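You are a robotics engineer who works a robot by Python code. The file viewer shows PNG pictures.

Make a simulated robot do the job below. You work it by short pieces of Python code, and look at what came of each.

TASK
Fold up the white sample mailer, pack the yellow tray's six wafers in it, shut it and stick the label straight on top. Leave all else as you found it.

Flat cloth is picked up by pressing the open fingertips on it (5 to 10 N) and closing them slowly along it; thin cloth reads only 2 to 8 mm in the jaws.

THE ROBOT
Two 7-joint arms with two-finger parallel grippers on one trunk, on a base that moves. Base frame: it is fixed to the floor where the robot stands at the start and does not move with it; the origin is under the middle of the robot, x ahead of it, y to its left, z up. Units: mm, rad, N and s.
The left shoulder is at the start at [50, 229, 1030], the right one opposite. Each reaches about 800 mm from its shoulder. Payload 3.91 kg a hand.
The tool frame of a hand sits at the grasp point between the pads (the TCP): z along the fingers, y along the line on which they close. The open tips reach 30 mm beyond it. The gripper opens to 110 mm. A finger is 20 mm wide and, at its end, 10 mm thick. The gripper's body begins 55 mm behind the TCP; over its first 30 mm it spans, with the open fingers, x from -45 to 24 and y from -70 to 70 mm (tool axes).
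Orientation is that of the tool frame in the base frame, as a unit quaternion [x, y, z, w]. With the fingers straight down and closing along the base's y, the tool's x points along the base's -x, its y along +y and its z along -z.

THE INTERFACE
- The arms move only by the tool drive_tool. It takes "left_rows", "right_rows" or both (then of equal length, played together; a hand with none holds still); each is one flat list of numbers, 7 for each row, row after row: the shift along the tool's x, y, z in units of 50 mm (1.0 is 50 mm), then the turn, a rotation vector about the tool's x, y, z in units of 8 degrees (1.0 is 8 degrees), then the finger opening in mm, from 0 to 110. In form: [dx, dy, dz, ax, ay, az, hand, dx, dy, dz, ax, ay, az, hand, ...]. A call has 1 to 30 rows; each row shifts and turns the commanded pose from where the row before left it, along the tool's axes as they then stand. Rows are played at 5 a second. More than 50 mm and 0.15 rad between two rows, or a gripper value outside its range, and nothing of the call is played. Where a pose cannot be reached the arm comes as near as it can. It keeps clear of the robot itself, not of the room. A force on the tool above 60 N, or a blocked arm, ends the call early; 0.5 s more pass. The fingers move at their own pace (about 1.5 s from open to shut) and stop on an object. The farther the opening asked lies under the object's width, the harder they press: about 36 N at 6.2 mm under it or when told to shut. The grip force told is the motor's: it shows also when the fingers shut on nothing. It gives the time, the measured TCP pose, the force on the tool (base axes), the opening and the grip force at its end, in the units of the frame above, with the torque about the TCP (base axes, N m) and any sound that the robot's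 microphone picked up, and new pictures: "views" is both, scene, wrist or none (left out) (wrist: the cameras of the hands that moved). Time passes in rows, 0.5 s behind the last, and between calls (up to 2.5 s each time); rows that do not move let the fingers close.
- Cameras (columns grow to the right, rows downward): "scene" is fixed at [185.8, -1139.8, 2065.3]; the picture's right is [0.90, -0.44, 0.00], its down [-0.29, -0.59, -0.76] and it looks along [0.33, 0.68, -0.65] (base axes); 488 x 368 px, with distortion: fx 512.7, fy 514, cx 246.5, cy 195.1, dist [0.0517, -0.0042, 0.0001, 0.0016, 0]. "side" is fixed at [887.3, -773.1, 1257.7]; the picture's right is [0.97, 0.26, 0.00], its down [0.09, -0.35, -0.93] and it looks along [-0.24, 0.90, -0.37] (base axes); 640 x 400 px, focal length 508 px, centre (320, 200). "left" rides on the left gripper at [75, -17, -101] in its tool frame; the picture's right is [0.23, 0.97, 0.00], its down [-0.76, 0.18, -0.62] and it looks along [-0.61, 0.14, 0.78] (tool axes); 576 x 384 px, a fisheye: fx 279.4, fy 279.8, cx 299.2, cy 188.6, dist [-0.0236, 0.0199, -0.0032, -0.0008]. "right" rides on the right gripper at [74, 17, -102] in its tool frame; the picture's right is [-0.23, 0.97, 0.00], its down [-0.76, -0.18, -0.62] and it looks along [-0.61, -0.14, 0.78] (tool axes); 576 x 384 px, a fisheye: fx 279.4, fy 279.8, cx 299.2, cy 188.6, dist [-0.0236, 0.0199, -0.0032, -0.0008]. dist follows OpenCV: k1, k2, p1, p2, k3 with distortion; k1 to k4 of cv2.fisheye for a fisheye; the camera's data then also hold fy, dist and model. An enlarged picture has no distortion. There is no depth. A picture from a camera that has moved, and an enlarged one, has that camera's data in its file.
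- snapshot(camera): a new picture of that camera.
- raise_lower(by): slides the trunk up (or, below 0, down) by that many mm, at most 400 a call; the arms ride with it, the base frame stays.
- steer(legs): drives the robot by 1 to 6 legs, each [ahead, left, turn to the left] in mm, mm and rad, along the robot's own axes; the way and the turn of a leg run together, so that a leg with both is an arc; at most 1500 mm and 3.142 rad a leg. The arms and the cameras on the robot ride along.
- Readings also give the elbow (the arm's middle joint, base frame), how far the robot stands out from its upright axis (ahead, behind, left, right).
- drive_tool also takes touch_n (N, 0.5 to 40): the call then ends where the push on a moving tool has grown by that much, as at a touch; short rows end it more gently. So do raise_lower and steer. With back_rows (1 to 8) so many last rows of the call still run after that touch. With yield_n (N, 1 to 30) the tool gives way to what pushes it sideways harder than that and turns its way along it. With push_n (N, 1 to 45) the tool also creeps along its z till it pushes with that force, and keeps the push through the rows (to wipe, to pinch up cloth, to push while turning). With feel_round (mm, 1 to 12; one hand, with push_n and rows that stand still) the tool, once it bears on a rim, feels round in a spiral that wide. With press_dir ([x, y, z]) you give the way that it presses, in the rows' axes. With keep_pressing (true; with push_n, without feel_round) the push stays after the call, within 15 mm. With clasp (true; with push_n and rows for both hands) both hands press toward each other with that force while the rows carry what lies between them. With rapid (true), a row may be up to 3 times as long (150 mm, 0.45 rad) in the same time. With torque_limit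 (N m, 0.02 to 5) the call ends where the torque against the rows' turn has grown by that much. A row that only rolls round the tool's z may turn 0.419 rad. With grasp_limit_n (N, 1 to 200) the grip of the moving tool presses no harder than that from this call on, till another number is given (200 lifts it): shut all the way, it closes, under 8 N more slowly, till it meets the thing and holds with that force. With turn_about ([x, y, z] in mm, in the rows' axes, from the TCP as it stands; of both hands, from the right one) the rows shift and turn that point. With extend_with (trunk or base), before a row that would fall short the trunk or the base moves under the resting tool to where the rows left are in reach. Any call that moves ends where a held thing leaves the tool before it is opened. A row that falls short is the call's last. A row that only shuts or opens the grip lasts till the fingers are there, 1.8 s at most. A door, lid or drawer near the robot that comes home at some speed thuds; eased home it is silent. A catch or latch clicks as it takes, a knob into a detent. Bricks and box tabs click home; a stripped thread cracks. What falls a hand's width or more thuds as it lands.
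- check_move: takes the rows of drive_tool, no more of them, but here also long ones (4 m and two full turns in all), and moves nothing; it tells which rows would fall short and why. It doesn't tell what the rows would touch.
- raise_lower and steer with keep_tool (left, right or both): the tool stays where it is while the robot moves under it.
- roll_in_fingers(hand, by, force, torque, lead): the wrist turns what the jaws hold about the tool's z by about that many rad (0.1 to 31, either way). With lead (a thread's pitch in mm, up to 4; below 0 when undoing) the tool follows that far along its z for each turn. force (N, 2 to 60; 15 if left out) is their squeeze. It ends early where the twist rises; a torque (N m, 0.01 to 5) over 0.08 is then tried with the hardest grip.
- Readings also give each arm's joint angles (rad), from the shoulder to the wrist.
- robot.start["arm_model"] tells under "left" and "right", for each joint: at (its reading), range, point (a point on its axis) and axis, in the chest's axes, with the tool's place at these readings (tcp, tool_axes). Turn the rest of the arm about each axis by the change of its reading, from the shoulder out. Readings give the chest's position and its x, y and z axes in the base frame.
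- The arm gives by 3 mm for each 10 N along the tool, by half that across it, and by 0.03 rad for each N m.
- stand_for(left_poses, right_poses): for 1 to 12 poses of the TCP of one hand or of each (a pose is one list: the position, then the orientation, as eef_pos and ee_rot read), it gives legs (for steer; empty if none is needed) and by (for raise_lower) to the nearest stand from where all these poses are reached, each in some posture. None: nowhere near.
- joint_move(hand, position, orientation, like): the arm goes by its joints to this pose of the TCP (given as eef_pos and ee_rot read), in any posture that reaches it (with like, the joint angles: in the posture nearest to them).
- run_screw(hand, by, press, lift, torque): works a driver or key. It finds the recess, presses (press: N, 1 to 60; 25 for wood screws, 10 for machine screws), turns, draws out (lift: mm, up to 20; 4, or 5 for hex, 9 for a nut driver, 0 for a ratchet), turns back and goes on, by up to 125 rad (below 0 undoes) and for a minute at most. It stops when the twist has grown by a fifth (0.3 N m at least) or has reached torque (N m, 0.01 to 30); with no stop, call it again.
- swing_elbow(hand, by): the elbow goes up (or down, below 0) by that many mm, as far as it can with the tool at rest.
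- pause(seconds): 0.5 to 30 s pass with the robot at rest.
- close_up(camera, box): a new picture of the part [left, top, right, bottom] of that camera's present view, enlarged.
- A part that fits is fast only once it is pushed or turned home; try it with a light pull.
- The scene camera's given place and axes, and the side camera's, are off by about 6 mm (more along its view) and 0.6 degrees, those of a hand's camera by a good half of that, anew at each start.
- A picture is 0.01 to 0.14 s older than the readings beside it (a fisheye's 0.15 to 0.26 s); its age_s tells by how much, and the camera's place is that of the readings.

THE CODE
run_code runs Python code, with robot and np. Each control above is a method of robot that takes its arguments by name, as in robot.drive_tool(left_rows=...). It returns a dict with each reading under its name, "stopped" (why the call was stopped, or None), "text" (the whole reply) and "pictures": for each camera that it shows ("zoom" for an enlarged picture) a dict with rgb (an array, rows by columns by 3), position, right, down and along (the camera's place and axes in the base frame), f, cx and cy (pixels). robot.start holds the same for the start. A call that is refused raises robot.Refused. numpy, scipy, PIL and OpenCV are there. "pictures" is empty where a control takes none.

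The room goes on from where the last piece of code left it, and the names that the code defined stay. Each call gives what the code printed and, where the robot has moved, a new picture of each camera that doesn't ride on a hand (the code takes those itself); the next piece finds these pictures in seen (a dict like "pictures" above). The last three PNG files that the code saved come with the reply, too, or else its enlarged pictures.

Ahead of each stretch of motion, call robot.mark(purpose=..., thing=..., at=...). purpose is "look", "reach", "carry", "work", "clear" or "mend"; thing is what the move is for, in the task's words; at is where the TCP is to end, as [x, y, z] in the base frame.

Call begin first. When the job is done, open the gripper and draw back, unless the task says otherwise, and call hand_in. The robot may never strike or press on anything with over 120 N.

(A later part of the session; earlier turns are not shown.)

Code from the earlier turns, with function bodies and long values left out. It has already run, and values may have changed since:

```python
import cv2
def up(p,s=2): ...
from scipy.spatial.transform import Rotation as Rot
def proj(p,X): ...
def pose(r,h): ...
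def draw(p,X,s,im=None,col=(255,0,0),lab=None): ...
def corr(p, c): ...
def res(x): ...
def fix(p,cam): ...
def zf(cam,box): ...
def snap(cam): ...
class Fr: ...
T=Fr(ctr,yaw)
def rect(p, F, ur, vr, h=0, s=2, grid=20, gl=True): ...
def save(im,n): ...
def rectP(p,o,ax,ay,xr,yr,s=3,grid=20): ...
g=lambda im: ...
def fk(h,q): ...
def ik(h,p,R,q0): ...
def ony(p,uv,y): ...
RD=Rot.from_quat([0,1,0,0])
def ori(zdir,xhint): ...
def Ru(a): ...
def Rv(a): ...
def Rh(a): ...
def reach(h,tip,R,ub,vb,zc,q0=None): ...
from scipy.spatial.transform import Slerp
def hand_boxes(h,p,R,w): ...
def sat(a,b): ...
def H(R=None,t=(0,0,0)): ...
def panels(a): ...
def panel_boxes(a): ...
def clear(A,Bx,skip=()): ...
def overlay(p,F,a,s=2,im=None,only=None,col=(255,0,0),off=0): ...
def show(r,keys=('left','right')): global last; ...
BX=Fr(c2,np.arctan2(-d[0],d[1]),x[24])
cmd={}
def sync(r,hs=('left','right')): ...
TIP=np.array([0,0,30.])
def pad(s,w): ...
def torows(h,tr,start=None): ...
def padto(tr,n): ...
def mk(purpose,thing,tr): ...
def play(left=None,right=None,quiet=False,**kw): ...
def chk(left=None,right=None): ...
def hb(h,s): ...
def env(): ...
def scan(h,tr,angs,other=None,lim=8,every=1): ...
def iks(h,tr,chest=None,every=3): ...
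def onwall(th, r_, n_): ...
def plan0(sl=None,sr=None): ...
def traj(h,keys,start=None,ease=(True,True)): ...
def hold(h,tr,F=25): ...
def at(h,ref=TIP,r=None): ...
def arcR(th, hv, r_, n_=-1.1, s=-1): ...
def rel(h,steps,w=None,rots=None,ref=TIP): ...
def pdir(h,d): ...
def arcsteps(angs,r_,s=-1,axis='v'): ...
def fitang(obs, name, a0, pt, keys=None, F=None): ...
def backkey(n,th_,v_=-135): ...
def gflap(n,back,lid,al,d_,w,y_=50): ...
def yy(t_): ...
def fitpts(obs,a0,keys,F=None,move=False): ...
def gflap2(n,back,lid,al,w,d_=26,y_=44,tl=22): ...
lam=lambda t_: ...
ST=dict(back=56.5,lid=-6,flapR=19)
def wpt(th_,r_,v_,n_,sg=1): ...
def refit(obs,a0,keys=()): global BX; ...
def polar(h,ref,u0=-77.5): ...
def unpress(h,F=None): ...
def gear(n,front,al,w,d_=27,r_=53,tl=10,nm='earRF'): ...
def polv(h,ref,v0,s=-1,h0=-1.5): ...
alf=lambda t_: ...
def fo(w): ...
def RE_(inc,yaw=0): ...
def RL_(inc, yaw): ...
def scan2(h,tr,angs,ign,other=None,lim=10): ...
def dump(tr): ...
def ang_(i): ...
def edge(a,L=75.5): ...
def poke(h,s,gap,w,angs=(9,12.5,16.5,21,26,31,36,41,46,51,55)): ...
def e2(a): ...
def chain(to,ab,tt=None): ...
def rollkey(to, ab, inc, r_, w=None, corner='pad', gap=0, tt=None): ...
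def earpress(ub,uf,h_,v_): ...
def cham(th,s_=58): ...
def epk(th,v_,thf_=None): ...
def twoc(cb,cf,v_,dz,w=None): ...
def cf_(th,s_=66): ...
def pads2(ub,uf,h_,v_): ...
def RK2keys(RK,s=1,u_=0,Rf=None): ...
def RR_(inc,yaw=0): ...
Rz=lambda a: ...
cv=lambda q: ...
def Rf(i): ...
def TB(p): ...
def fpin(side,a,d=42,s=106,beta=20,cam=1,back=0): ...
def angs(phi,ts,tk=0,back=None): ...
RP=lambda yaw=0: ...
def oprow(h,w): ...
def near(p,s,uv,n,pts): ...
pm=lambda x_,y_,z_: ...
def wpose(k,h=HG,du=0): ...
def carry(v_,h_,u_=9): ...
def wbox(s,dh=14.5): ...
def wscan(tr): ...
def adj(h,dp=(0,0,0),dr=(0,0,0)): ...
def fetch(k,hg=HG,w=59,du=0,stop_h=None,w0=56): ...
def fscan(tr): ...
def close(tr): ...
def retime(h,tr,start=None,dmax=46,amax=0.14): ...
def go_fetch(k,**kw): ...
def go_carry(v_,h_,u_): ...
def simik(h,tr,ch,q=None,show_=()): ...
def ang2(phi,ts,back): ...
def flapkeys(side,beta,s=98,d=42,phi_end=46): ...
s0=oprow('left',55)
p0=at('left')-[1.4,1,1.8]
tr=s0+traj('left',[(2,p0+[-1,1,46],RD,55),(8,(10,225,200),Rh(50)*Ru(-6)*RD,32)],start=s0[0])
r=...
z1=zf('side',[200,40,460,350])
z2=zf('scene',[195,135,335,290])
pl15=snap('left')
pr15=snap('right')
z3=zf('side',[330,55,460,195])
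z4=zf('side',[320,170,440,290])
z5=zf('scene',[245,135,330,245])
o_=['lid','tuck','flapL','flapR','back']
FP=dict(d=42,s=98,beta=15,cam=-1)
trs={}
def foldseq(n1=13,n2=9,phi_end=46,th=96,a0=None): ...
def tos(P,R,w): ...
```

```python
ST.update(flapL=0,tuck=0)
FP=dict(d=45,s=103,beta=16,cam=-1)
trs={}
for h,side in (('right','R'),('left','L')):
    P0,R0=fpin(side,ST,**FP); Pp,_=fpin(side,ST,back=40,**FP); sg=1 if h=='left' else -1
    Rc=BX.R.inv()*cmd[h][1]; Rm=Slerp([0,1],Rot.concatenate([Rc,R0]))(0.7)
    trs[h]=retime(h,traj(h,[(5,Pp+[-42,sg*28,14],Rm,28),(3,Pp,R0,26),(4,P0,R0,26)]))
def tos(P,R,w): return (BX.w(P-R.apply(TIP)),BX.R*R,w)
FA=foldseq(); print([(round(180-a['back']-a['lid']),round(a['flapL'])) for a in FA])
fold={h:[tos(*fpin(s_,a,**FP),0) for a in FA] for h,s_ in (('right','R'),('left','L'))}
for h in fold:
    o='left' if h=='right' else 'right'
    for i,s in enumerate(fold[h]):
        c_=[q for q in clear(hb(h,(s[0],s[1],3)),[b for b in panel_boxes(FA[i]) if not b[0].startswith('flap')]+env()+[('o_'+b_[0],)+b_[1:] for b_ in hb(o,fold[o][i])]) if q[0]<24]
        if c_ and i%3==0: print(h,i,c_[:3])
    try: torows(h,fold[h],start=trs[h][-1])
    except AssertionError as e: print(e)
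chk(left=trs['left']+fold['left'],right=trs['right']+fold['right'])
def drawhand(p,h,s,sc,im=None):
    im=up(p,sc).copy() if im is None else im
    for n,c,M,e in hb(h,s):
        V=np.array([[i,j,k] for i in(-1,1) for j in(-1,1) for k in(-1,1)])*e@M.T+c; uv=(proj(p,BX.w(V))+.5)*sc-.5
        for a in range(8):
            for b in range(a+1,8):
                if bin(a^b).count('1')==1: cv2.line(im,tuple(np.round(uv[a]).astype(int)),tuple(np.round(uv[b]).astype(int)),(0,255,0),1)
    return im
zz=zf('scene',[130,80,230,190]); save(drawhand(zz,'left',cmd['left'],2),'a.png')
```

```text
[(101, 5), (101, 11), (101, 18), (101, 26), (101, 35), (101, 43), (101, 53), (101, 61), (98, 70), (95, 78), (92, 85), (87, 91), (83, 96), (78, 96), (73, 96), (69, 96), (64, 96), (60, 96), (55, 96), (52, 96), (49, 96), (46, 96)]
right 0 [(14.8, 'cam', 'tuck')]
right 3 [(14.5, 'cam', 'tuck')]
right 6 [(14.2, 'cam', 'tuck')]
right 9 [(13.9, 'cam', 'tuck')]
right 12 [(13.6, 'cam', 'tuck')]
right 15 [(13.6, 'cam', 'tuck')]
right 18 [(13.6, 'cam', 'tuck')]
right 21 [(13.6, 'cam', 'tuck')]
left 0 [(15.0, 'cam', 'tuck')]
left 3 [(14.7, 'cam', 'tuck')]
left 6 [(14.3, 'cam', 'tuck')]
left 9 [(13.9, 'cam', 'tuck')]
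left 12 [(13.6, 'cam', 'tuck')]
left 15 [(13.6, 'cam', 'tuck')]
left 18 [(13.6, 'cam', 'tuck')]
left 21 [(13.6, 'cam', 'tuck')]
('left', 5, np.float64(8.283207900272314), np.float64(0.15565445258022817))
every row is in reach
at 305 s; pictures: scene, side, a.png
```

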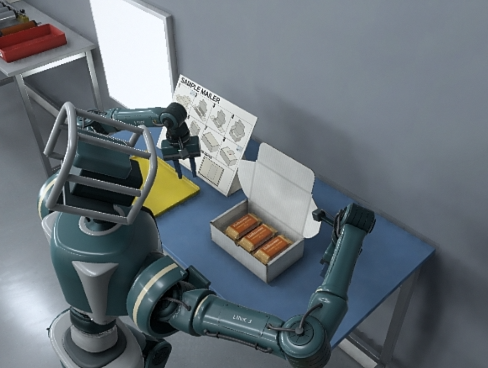

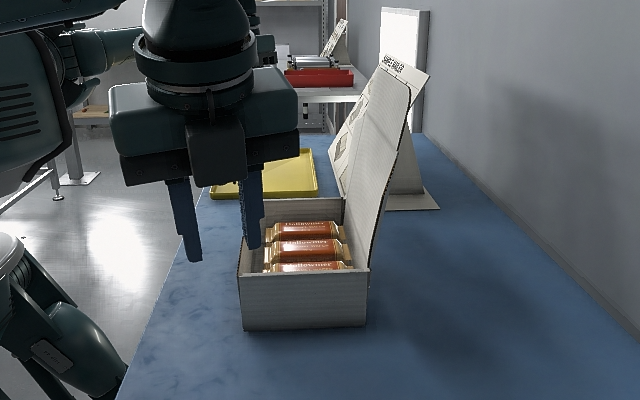

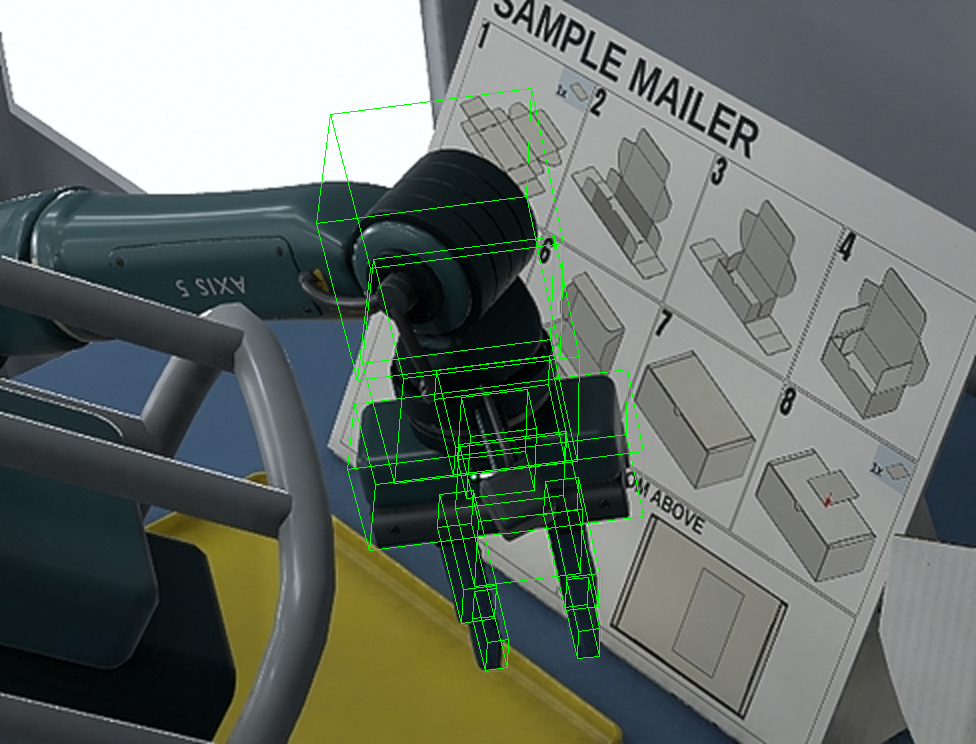

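```python
mk('reach','lid side flaps of the mailer',trs['left']); r=play(**trs)
pl=snap('left'); pr=snap('right'); o_=['lid','tuck','flapL','flapR']
save(np.hstack([overlay(pl,BX,ST,2,only=o_)[:,250:950],overlay(pr,BX,ST,2,only=o_)[:,250:950]]),'a.png')
z4=zf('side',[320,130,460,270]); save(overlay(z4,BX,ST,2,only=o_),'b.png')
```

```text
t 307.8 stopped: None
left tip [104.4 160.5 176.9] z [-0.19, -0.28, -0.94] x [0.05, -0.96, 0.27] F [-0.3 -1.1 -0.2] w 27.4 0.1 elb [-124.8  336.8  327.4] q [1.67, 0.3, -1.42, 0.77, -1.29, 1.79, -0.99]
right tip [  89.8 -155.8  178.9] z [-0.1, 0.26, -0.96] x [0.36, 0.91, 0.21] F [ 0.9 -0.3 -1.2] w 27.5 0.0 elb [-158.  -325.6  385.9] q [1.92, 0.49, -1.96, 1.0, -0.92, 1.54, -0.79]
["left joints allow a turn about the tool's z of: [1.92, -4.014]", "right joints allow a turn about the tool's z of: [4.014, -2.269]"]
   left meas-cmd [ 1.4  1.5 -1.5] [-0.   0.2 -0.3] tq [0.02, -0.04, 0.0]
   right meas-cmd [ 1.1  0.9 -2.3] [-0.2  0.1  0.1] tq [0.03, -0.0, 0.01]
at 308 s; pictures: scene, side, a.png, b.png
```

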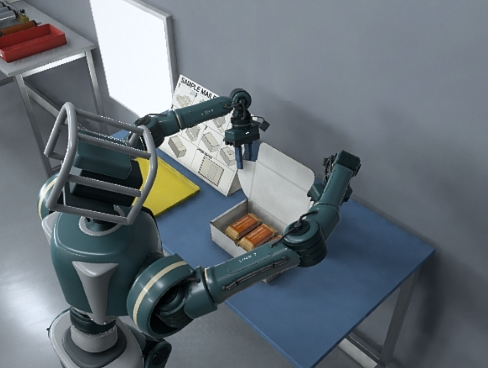

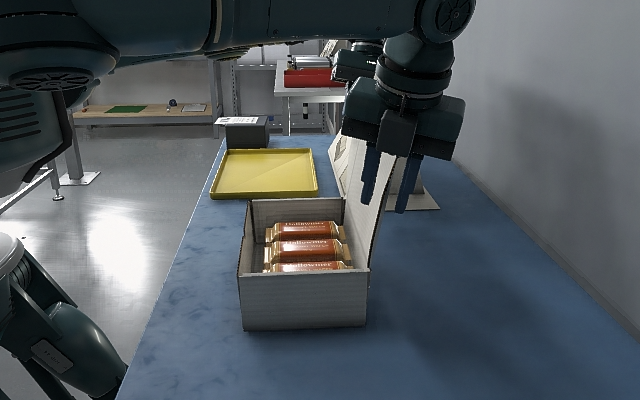

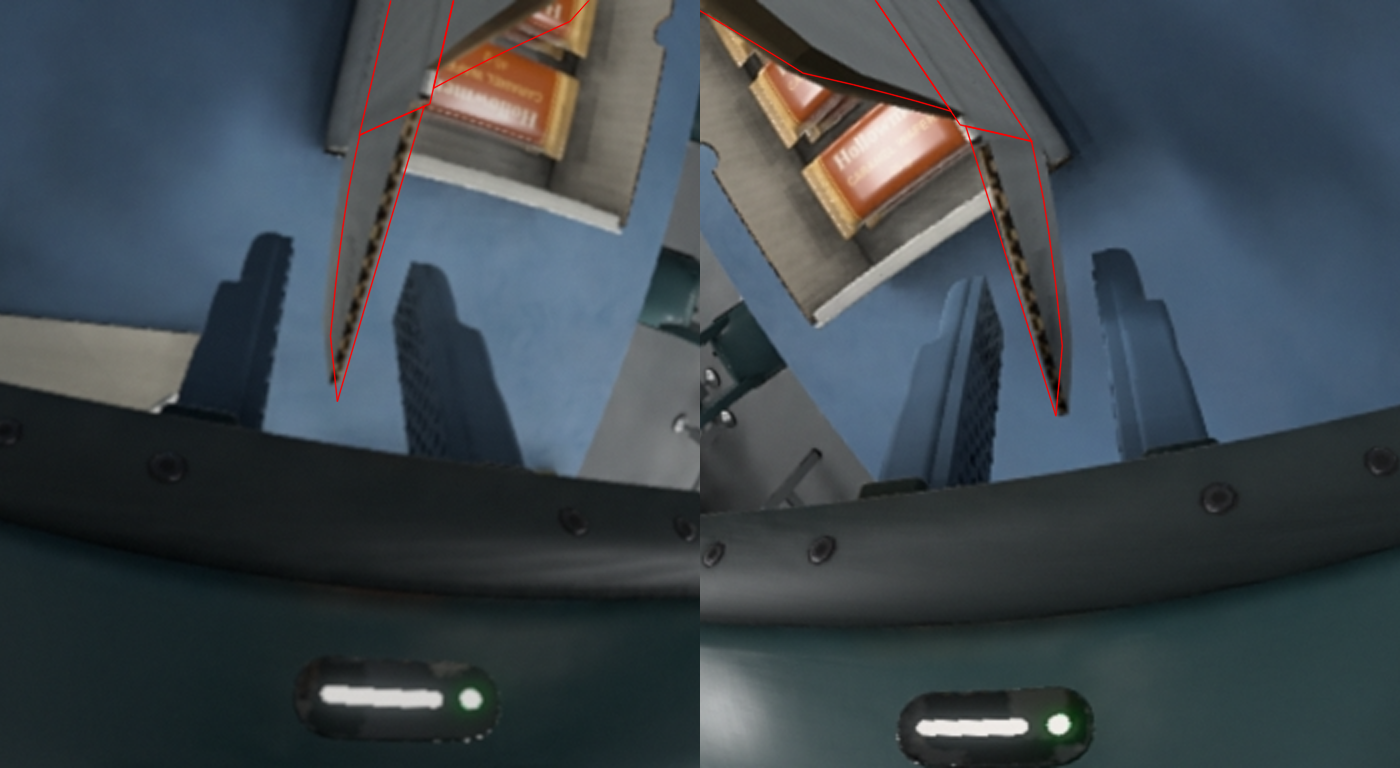

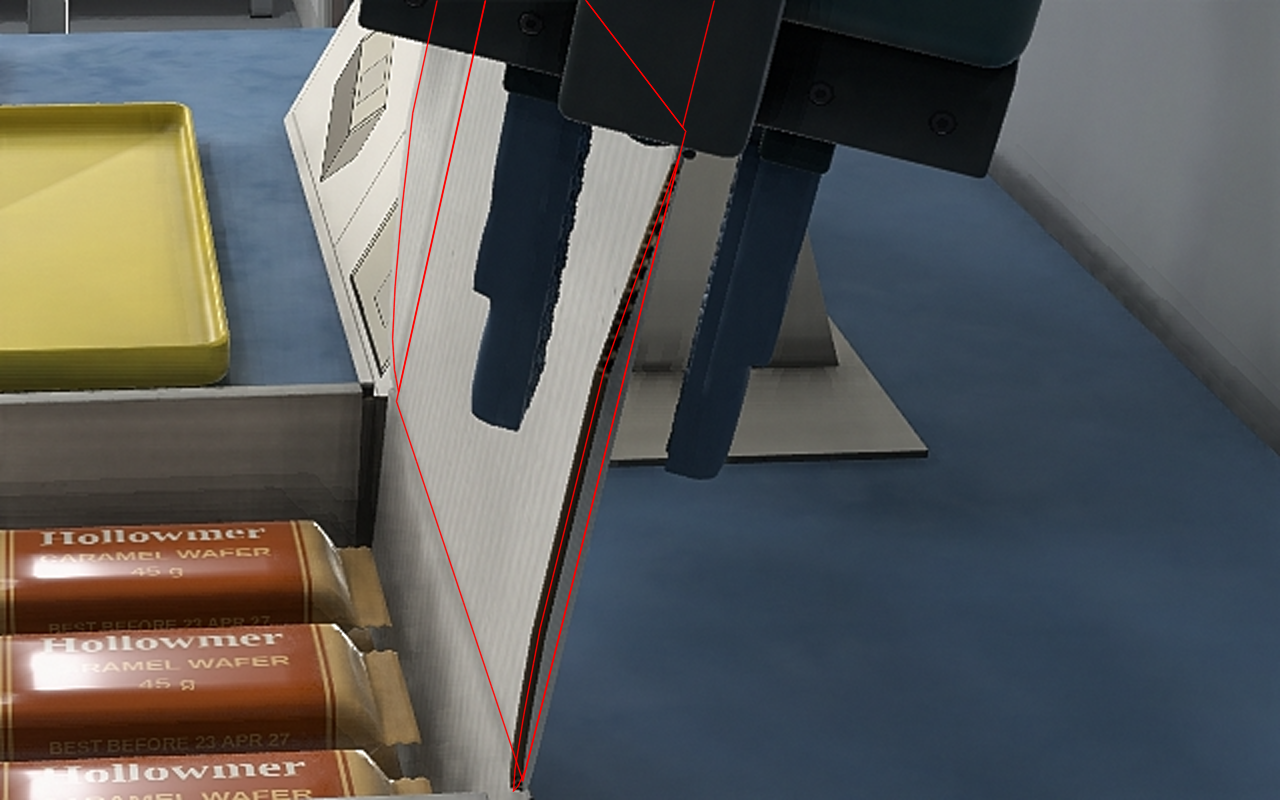

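```python
adj('left',(0.7,0.8,-0.8)); adj('right',(0.5,0.4,-1.1))
FA=foldseq(n1=15,n2=9)
def foldtr(h,side,FA,blend=8):
    # start from where the hand stands, ease the small offset out
    P0,R0=fpin(side,ST,**FP); off=BX.l(cmd[h][0]+cmd[h][1].apply(TIP))-P0; out=[]
    for i,a in enumerate(FA):
        P,R=fpin(side,a,**FP); out.append(tos(P+off*np.array([max(0,1-(i+1)/blend)]*2+[1]),R,0))
    return out
fold={h:foldtr(h,s_,FA) for h,s_ in (('right','R'),('left','L'))}
robot.mark(purpose='work',thing='lid side flaps of the mailer',at=[round(float(v_)) for v_ in fold['left'][-1][0]])
r=play(left=oprow('left',0)+fold['left'][:15],right=oprow('right',0)+fold['right'][:15],grasp_limit_n=12)
a=FA[14]; print(180-a['back']-a['lid'],a['flapL'])
pl=snap('left'); pr=snap('right'); o_=['lid','tuck','flapL','flapR','topL','topR']
save(np.hstack([overlay(pl,BX,a,2,only=o_)[:,250:950],overlay(pr,BX,a,2,only=o_)[:,250:950]]),'a.png')
z4=zf('side',[225,140,425,340]); save(overlay(z4,BX,a,2,only=o_+['outR']),'b.png'); z2=zf('scene',[195,135,335,290]); save(overlay(z2,BX,a,2,only=o_+['front']),'c.png')
```

```text
t 312.9 stopped: None
left tip [ 23.3 110.6 172.5] z [0.39, 0.03, -0.92] x [0.91, 0.11, 0.39] F [ 1.5  4.4 -0.1] w 2.6 12.1 elb [-150.9  387.1  377.1] q [1.87, 0.48, -1.67, 1.81, -1.7, 1.49, 1.47]
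right tip [  24.8 -109.7  172. ] z [0.39, -0.03, -0.92] x [0.91, -0.1, 0.4] F [-0.5 -4.6  3.4] w 2.6 12.2 elb [-213.3 -346.9  464.6] q [2.28, 0.56, -2.19, 1.89, -1.46, 1.09, 1.31]
["left joints allow a turn about the tool's z of: [4.363, -1.571]", "right joints allow a turn about the tool's z of: [1.745, -4.189]"]
   left meas-cmd [-1.9  1.2 -0.7] [-0.1  0.   0.6] tq [0.1, -0.04, 0.16]
   right meas-cmd [-0.5 -0.3 -1. ] [-0.1 -0.2 -0.3] tq [-0.05, -0.02, -0.16]
82.91344752186589 96.0
at 313 s; pictures: scene, side, a.png, b.png, c.png
```

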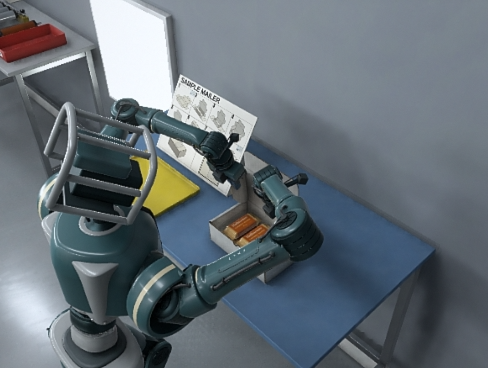

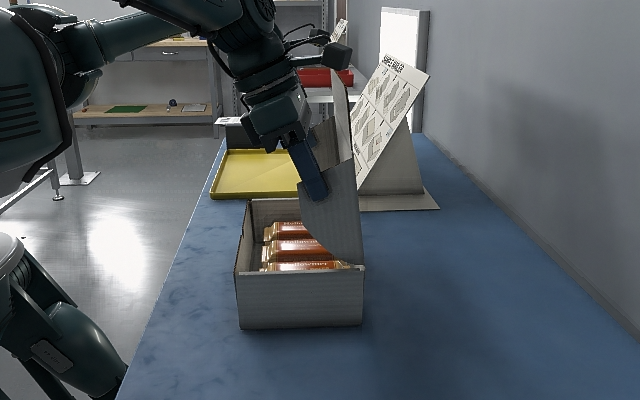

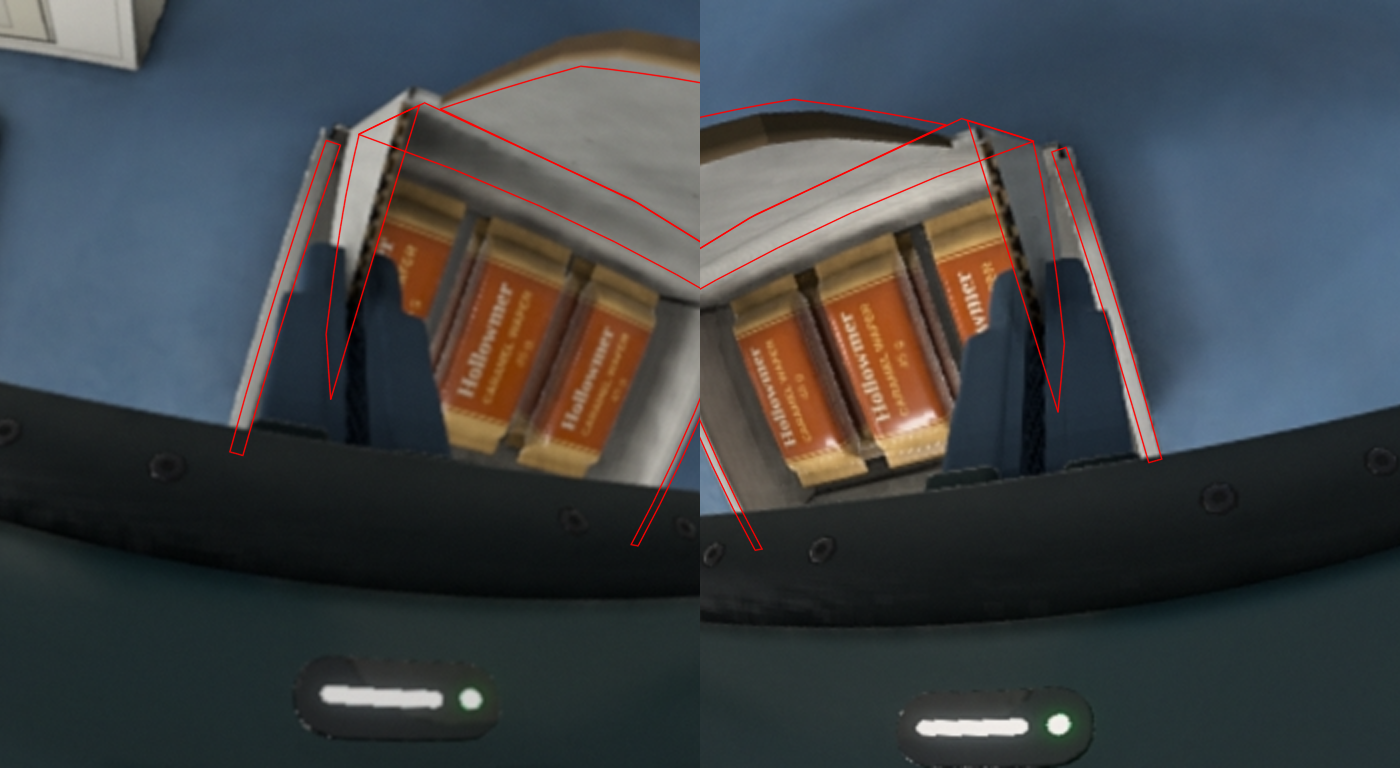

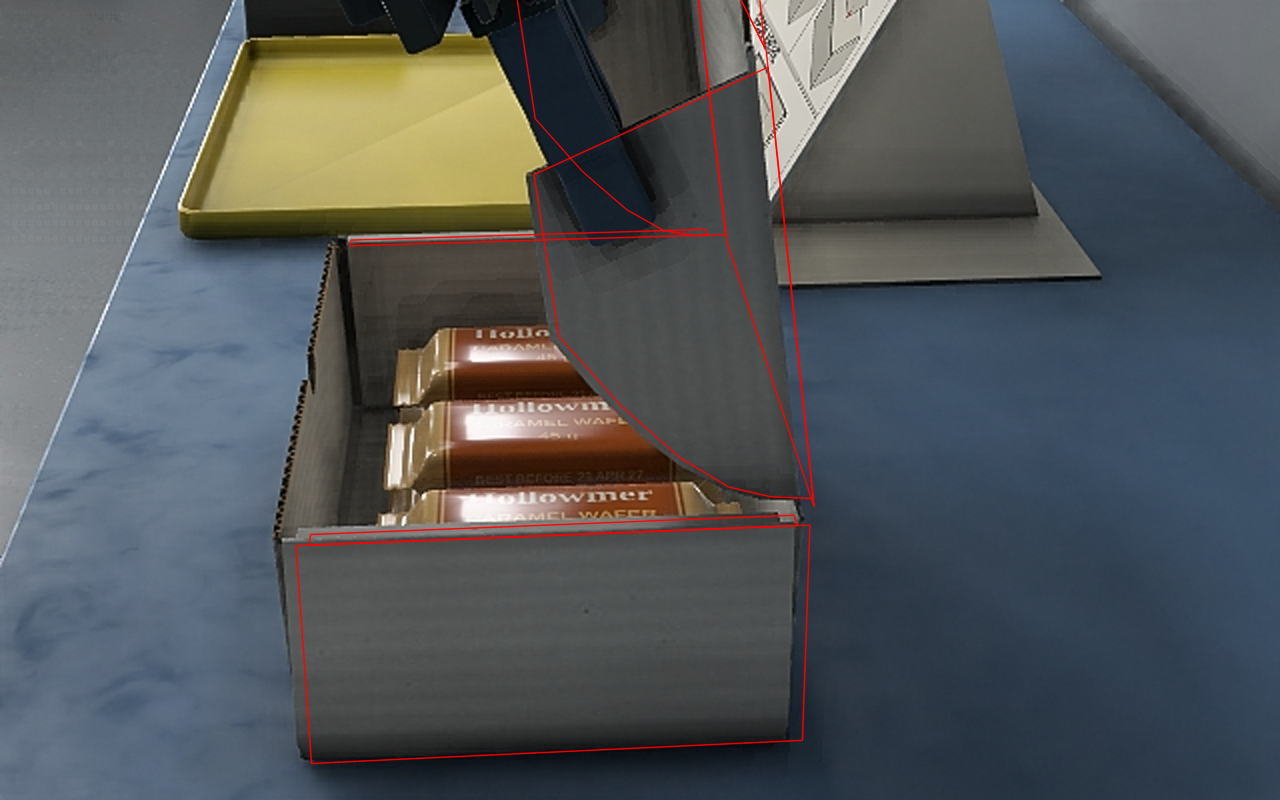

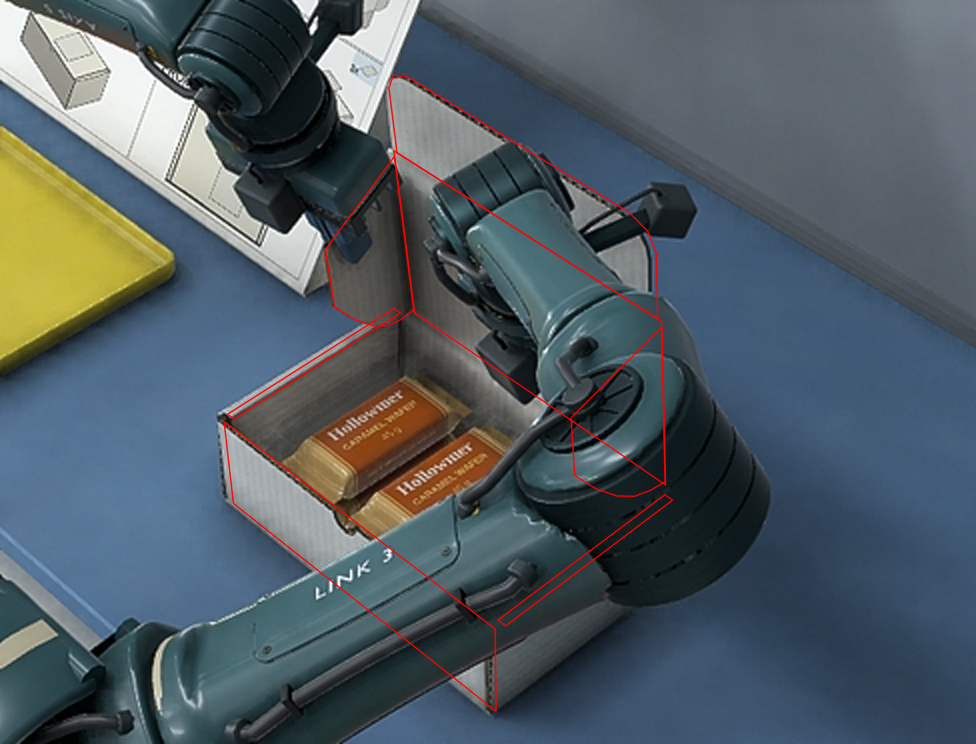

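```python
ST.update(FA[14])
obs=[near(z4,2,(299,756),'outR',pm(0,79,-1.5)),near(z4,2,(787,736),'outR',pm(0,79,-1.5)),near(z4,2,(283,540),'outR',pm(79.5,79,-1.5)),near(z4,2,(797,522),'outR',pm(79.5,79,-1.5)),
 near(z4,2,(349,237),'topL',pm(3,75,-1.5)),near(z4,2,(277,537),'front',pm(79,123.5,0)),near(z4,2,(334,241),'front',pm(79,123.5,0)),near(z4,2,(802,508),'back',pm(79,123.5,0)),
 near(z4,2,(527,173),'flapR',[(72,121,-1.5)]),near(z4,2,(554,338),'flapR',[(72,68,-1.5)]),near(z4,2,(750,50),'tuck',pm(0,113,0)),
 near(z2,2,(219,416),'front',pm(79,123.5,0)),near(z2,2,(491,709),'front',pm(0,123.5,0)),near(pl,2,(250+412,98),'flapL',[(0,-146,0)]),near(pr,2,(250+278,130),'flapR',[(0,146,0)])]
ST.update(refit(obs,ST,['front','back','lid']))
def hingepath(h,a0,a1,n,sm=lambda x: x*x*(3-2*x)*0.45+x*0.55,panel='lid',w=0,start=None):
    # carry the hand rigidly with a panel from angles a0 to a1
    p,R,_=start or cmd[h]; G=np.eye(4); G[:3,:3]=(BX.R.inv()*R).as_matrix(); G[:3,3]=BX.l(p); L=np.linalg.inv(panels(a0)[panel][0])@G; out=[]
    for i in range(1,n+1):
        k=sm(i/n); a={q:a0.get(q,0)+(a1.get(q,a0.get(q,0))-a0.get(q,0))*k for q in set(a0)|set(a1)}; G=panels(a)[panel][0]@L
        out.append((BX.w(G[:3,3]),BX.R*Rot.from_matrix(G[:3,:3]),w))
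    return out
A1=dict(ST,back=88.5,lid=180-45-88.5)
low={h:hingepath(h,ST,A1,10) for h in('left','right')}
for h in low: print(h,BX.l(low[h][-1][0]+low[h][-1][1].apply(TIP)),fpin('L' if h=='left' else 'R',A1,**FP)[0]); torows(h,low[h])
chk(**low)
```

```text
{'front': 87.2, 'back': 85.8, 'lid': 11.2, 'du': -2.0, 'dv': 2.0, 'dyaw': -0.9} [-0.1  2.1  1.4  2.8 -0.2  1.3 -0.1  2.1  0.6 -0.4 -0.2  0.1  0.6  0.1  3.1  6.3 -1.7  0.4 -2.7 -1.4  2.6 -0.7  0.3  1.4 -1.9  1.1  1.6  0.5 -5.8  2.8]
BX in T [ 2.7 -0.8  0.6] -0.06
left [-25.  107.7 117.6] [-24.9 109.3 118.7]
right [ -22.  -110.9  119.5] [ -24.9 -109.3  118.7]
every row is in reach
at 313 s; pictures: scene, side
```

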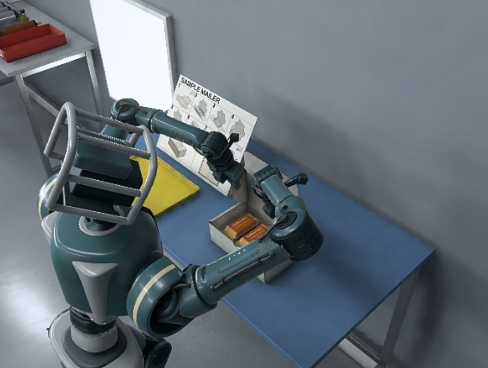

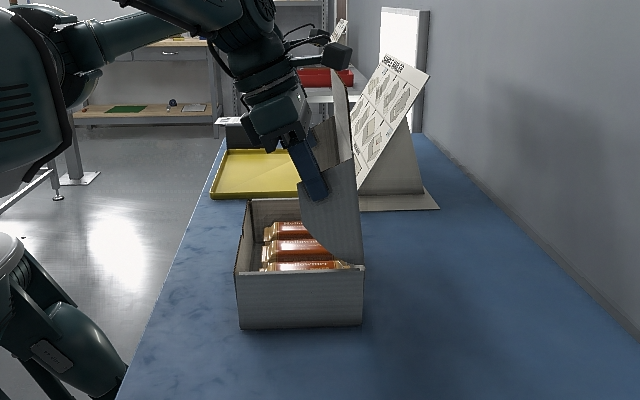

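```python
mk('work','lid of the mailer',low['left']); r=play(**low)
a=A1
pl=snap('left'); pr=snap('right'); o_=['lid','tuck','flapL','flapR','topL','topR']
save(np.hstack([overlay(pl,BX,a,2,only=o_)[:,250:950],overlay(pr,BX,a,2,only=o_)[:,250:950]]),'a.png')
z4=zf('side',[180,120,420,340]); save(overlay(z4,BX,a,2,only=o_+['outR']),'b.png'); z2=zf('scene',[180,160,320,300]); save(overlay(z2,BX,a,2,only=o_+['front']),'c.png')
```

```text
t 315.2 stopped: None
left tip [-27.2 107.6 118.7] z [0.87, 0.04, -0.48] x [0.48, 0.12, 0.87] F [0.6 2.8 2.1] w 2.6 12.7 elb [-135.2  360.9  345. ] q [1.77, 0.39, -2.02, 2.34, -2.65, 1.7, 2.22]
right tip [ -22.4 -111.8  121.4] z [0.88, -0.03, -0.48] x [0.47, -0.09, 0.88] F [ 0.4 -3.4  2. ] w 2.6 12.1 elb [-179.8 -354.   389.7] q [1.99, 0.58, -2.31, 2.46, -2.75, 1.49, 2.27]
["left joints allow a turn about the tool's z of: [5.934, -1.047]", "right joints allow a turn about the tool's z of: [1.047, -5.585]"]
   left meas-cmd [-2.3 -0.2  1. ] [-0.1 -0.1  0.5] tq [-0.03, -0.14, 0.06]
   right meas-cmd [-0.5 -0.8  1.6] [ 0.3 -0.5 -0.5] tq [0.02, -0.1, -0.09]
at 315 s; pictures: scene, side, a.png, b.png, c.png
```

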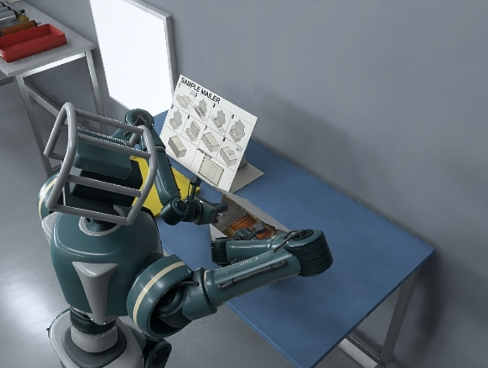

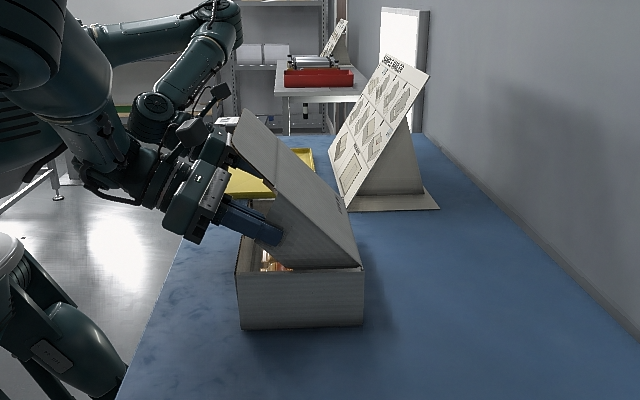

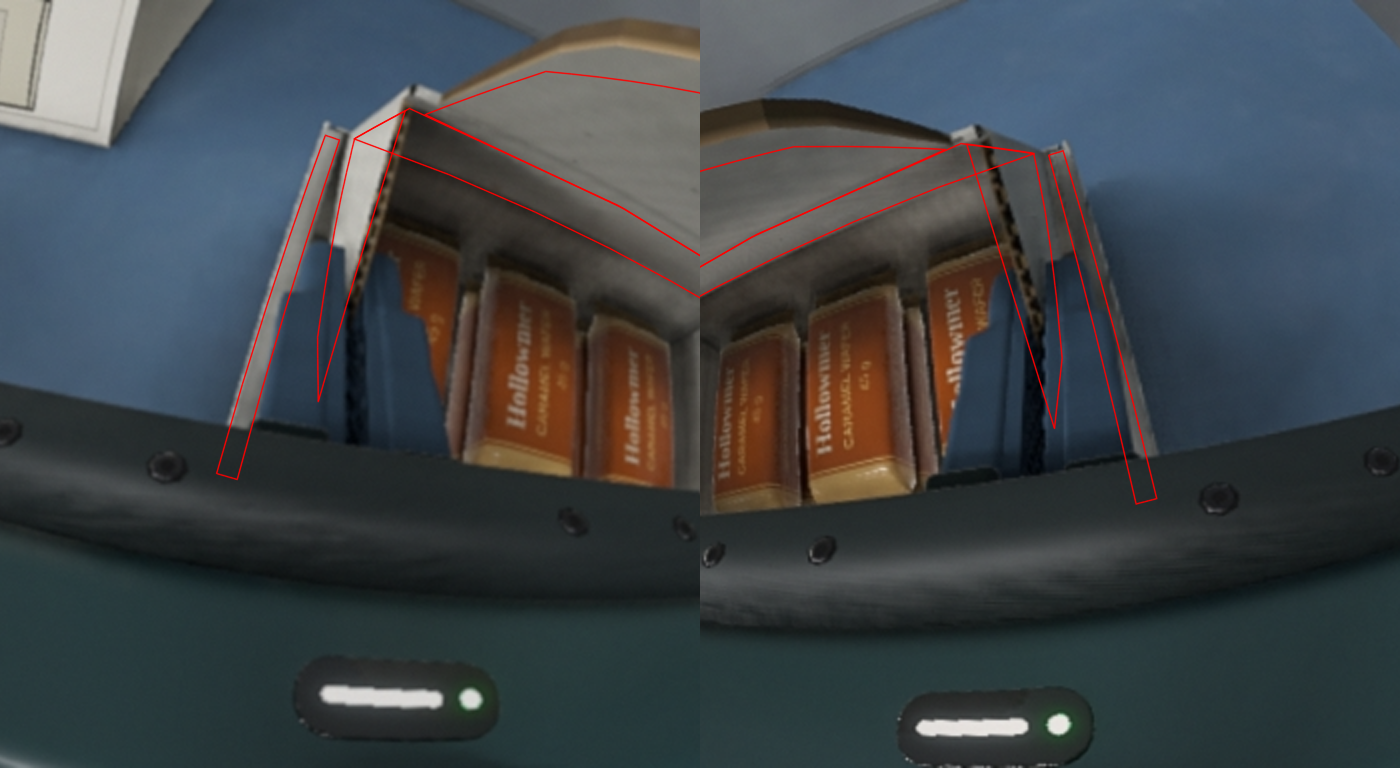

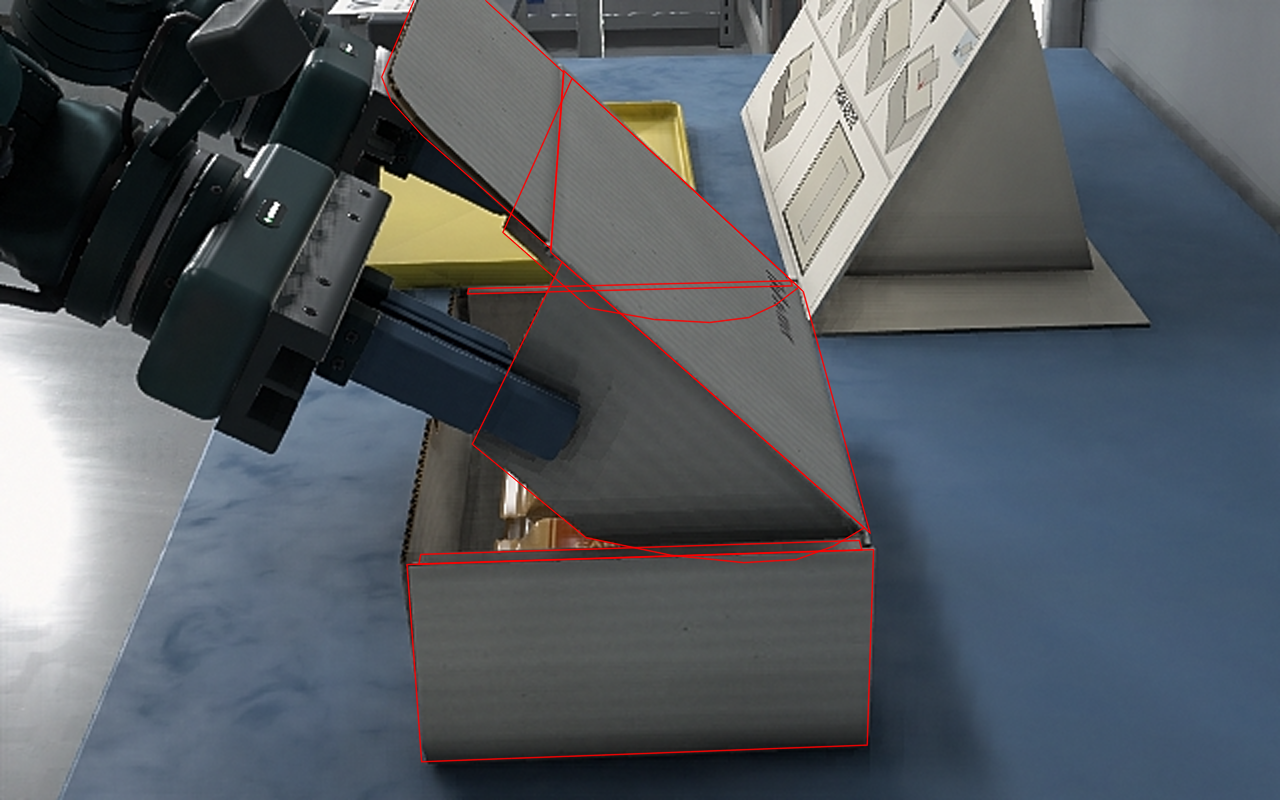

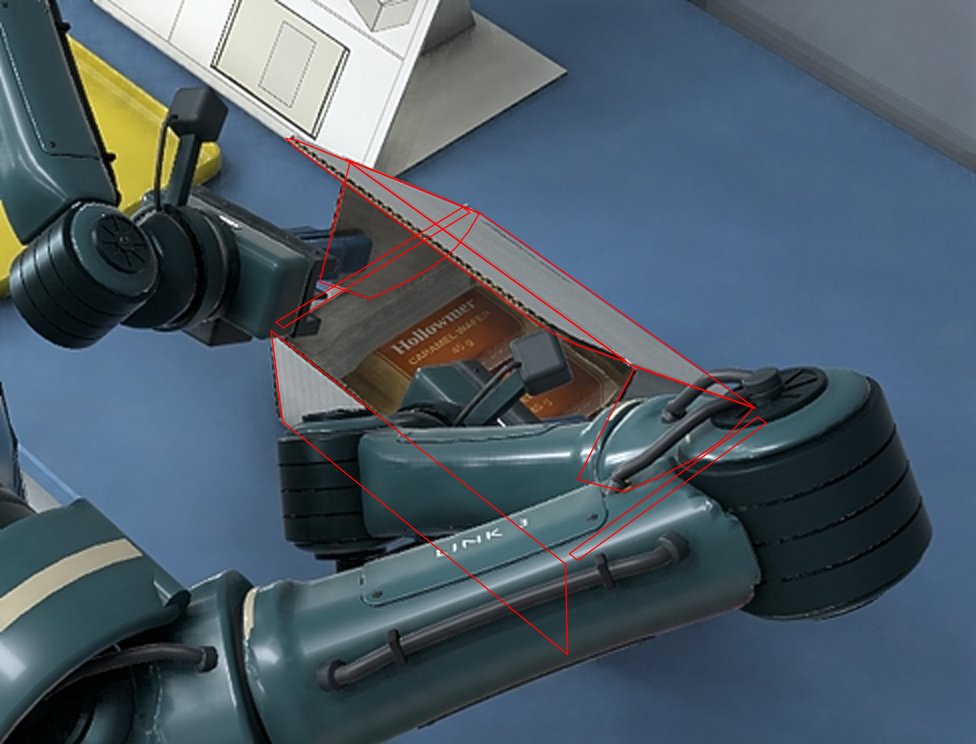

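```python
ST.update(A1)
obs=[near(z4,2,(424,760),'outR',pm(0,79,-1.5)),near(z4,2,(868,744),'outR',pm(0,79,-1.5)),near(z4,2,(410,566),'outR',pm(79.5,79,-1.5)),near(z4,2,(875,548),'outR',pm(79.5,79,-1.5)),
 near(z4,2,(469,289),'topL',pm(3,75,-1.5)),near(z4,2,(404,561),'front',pm(79,123.5,0)),near(z4,2,(454,293),'front',pm(79,123.5,0)),near(z4,2,(867,540),'back',pm(79,123.5,0)),
 near(z4,2,(472,443),'flapR',[(72,121,-1.5)]),near(z4,2,(585,540),'flapR',[(72,68,-1.5)]),near(z4,2,(549,245),'tuck',pm(0,113,0)),near(z4,2,(566,70),'tuck',pm(0,113,0)),
 near(z2,2,(272,333),'front',pm(79,123.5,0)),near(z2,2,(631,364),'tuck',pm(0,113,0)),near(z2,2,(466,206),'back',pm(79,123.5,0))]
ST.update(refit(obs,ST,['front','back','lid']))
def tpin(a,t=48,depth=20,side=1,back=0):
    M=panels(a)['tuck'][0]; z=np.array([0,-side,0.])
    return (M@[t,side*(111-depth),0,1])[:3]-back*z, ori(z,-M[:3,0])
P0,R0=tpin(ST); Rc=BX.R.inv()*cmd['left'][1]; pc=BX.l(cmd['left'][0]+cmd['left'][1].apply(TIP)); zc=Rc.apply([0,0,1])
print(P0,np.degrees((R0*Rc.inv()).magnitude()),(R0*Rc.inv()).as_rotvec())
sl=Slerp([0,1],Rot.concatenate([Rc,R0]))
trl=retime('left',traj('left',[(2,pc+[0,4,0],Rc,24),(3,pc+[0,7,0]-40*zc,Rc,24),(7,(-80,165,178),sl(0.4),26),(10,P0+[-4,48,-2],sl(0.96),26),(4,P0,R0,26)]))
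A2=dict(ST,flapL=87.6)
scan('left',trl,A2,lim=12); chk(left=trl); print(len(trl))
def tuckseq(a0):
    K=[(0,a0),(13,dict(a0,tuck=88,lid=180-41-a0['back'])),(17,dict(a0,tuck=99,back=85.5,lid=180-32-85.5))]
    return K
K=tuckseq(ST); trf=hingepath('left',K[0][1],K[1][1],14,panel='tuck',start=trl[-1]); trf+=hingepath('left',K[1][1],K[2][1],4,panel='tuck',start=trf[-1]); trf+=hingepath('left',K[2][1],dict(K[2][1],lid=180-23-85.5),3,panel='tuck',start=trf[-1])
E,Q,Wr,El=simik('left',trl+trf,np.array(last['chest position']),show_=range(0,60,4)); print(E.max())
chk(left=trl+trf)
```

```text
{'front': 87.2, 'back': 89.5, 'lid': 45.1, 'du': 0.6, 'dv': 1.0, 'dyaw': 0.2} [-0.2  1.3  0.7  0.5 -0.4 -0.5  0.4  0.7 -0.5 -1.  -0.3 -0.5  0.2 -0.8  2.3  2.1 -0.8 -0.1 -0.8 -1.6  0.9  1.3 -2.  -0.6 -1.  -1.8 -1.6 -1.2  1.1  0.2]
BX in T [3.3 0.2 0.6] 0.11
[-61.7  91.  219.1] 126.7447481257902 [-1.7  1.3 -0.3]
0 [(-4.9, 'f-', 'flapL'), (-3.4, 'f-', 'flapL'), (-3.0, 'f-', 'flapL'), (-2.1, 'F-', 'flapL'), (0.4, 'F-', 'flapL')]
1 [(2.5, 'f-', 'flapL'), (3.1, 'F-', 'flapL'), (3.1, 'f-', 'flapL'), (3.6, 'F-', 'flapL'), (5.0, 'F-', 'flapL')]
2 [(3.4, 'f-', 'flapL'), (4.1, 'f-', 'flapL'), (6.0, 'f-', 'flapL'), (7.0, 'F-', 'flapL'), (9.3, 'F-', 'flapL')]
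3 [(4.4, 'f-', 'flapL'), (5.1, 'f-', 'flapL'), (7.1, 'f-', 'flapL')]
4 [(8.3, 'f-', 'flapL'), (10.6, 'f-', 'flapL')]
23 [(9.7, 'f+', 'tuck')]
24 [(10.8, 'f+', 'tuck'), (11.8, 'f-', 'tuck')]
25 [(11.5, 'F+', 'tuck'), (11.5, 'F-', 'tuck'), (11.5, 'f+', 'tuck'), (11.5, 'f-', 'tuck')]
left hand would fall short: row 7, 8, 9, 10, 11 (row 7: joint 4 at its end (1 is at the shoulder); short by 11.0 mm and 0.087 rad; another posture of the arm reaches the last pose; with extend_with the robot looks for a place from which the rows are in reach)
26
  0 [1.77, 0.4, -2.03, 2.34, -2.65, 1.69, 2.21] 0.0 elbow [-137.1  366.1  344.9] wrist [-214.3  101.4  225. ]
  4 [1.79, 0.39, -1.98, 2.45, -2.58, 1.81, 2.25] 0.0 elbow [-137.2  362.   353.2] wrist [-249.2  105.1  244.4]
  8 [1.3, 0.87, -1.17, 2.48, -2.24, 1.51, 1.79] 19.0 elbow [-217.6  488.2  245.4] wrist [-201.8  197.6  320.7]
  12 [1.02, 1.2, -0.81, 2.41, -1.71, 1.07, 1.58] 0.0 elbow [-309.5  546.3  241.1] wrist [-174.8  293.5  332.5]
  16 [0.85, 1.21, -0.7, 2.18, -1.15, 0.92, 1.29] 0.0 elbow [-322.3  548.2  226.9] wrist [-118.5  343.7  311. ]
  20 [0.67, 1.06, -0.6, 1.98, -0.74, 0.94, 1.13] 0.0 elbow [-312.5  528.4  179.8] wrist [-73.9 360.4 252.5]
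  24 [0.67, 0.91, -0.66, 1.94, -0.71, 0.88, 1.16] 0.0 elbow [-288.6  499.7  148.2] wrist [-60.3 319.  223.3]
  28 [0.58, 0.86, -0.61, 1.97, -0.76, 0.88, 0.9] 0.0 elbow [-295.9  491.5  129.8] wrist [-68.4 311.1 207.8]
  32 [0.44, 0.8, -0.5, 1.97, -0.86, 0.94, 0.37] 0.0 elbow [-314.3  477.8  100.7] wrist [-77.3 311.1 180.7]
  36 [0.35, 0.7, -0.42, 1.92, -0.96, 1.03, -0.17] 0.0 elbow [-324.2  455.5   74. ] wrist [-72.9 311.1 153.8]
  40 [0.32, 0.62, -0.38, 1.86, -1.01, 1.1, -0.54] 0.0 elbow [-326.6  438.3   59.1] wrist [-65.2 311.1 136. ]
  44 [0.28, 0.56, -0.34, 1.79, -1.06, 1.16, -0.93] 0.0 elbow [-334.7  421.3   44.4] wrist [-61.9 311.1 106.7]
18.968836101731274
left hand would fall short: row 5, 6, 7, 8, 9 (row 5: joint 4 at its end (1 is at the shoulder); short by 12.0 mm and 0.105 rad; another posture of the arm reaches the last pose; with extend_with the robot looks for a place from which the rows are in reach)
at 315 s; pictures: scene, side
```

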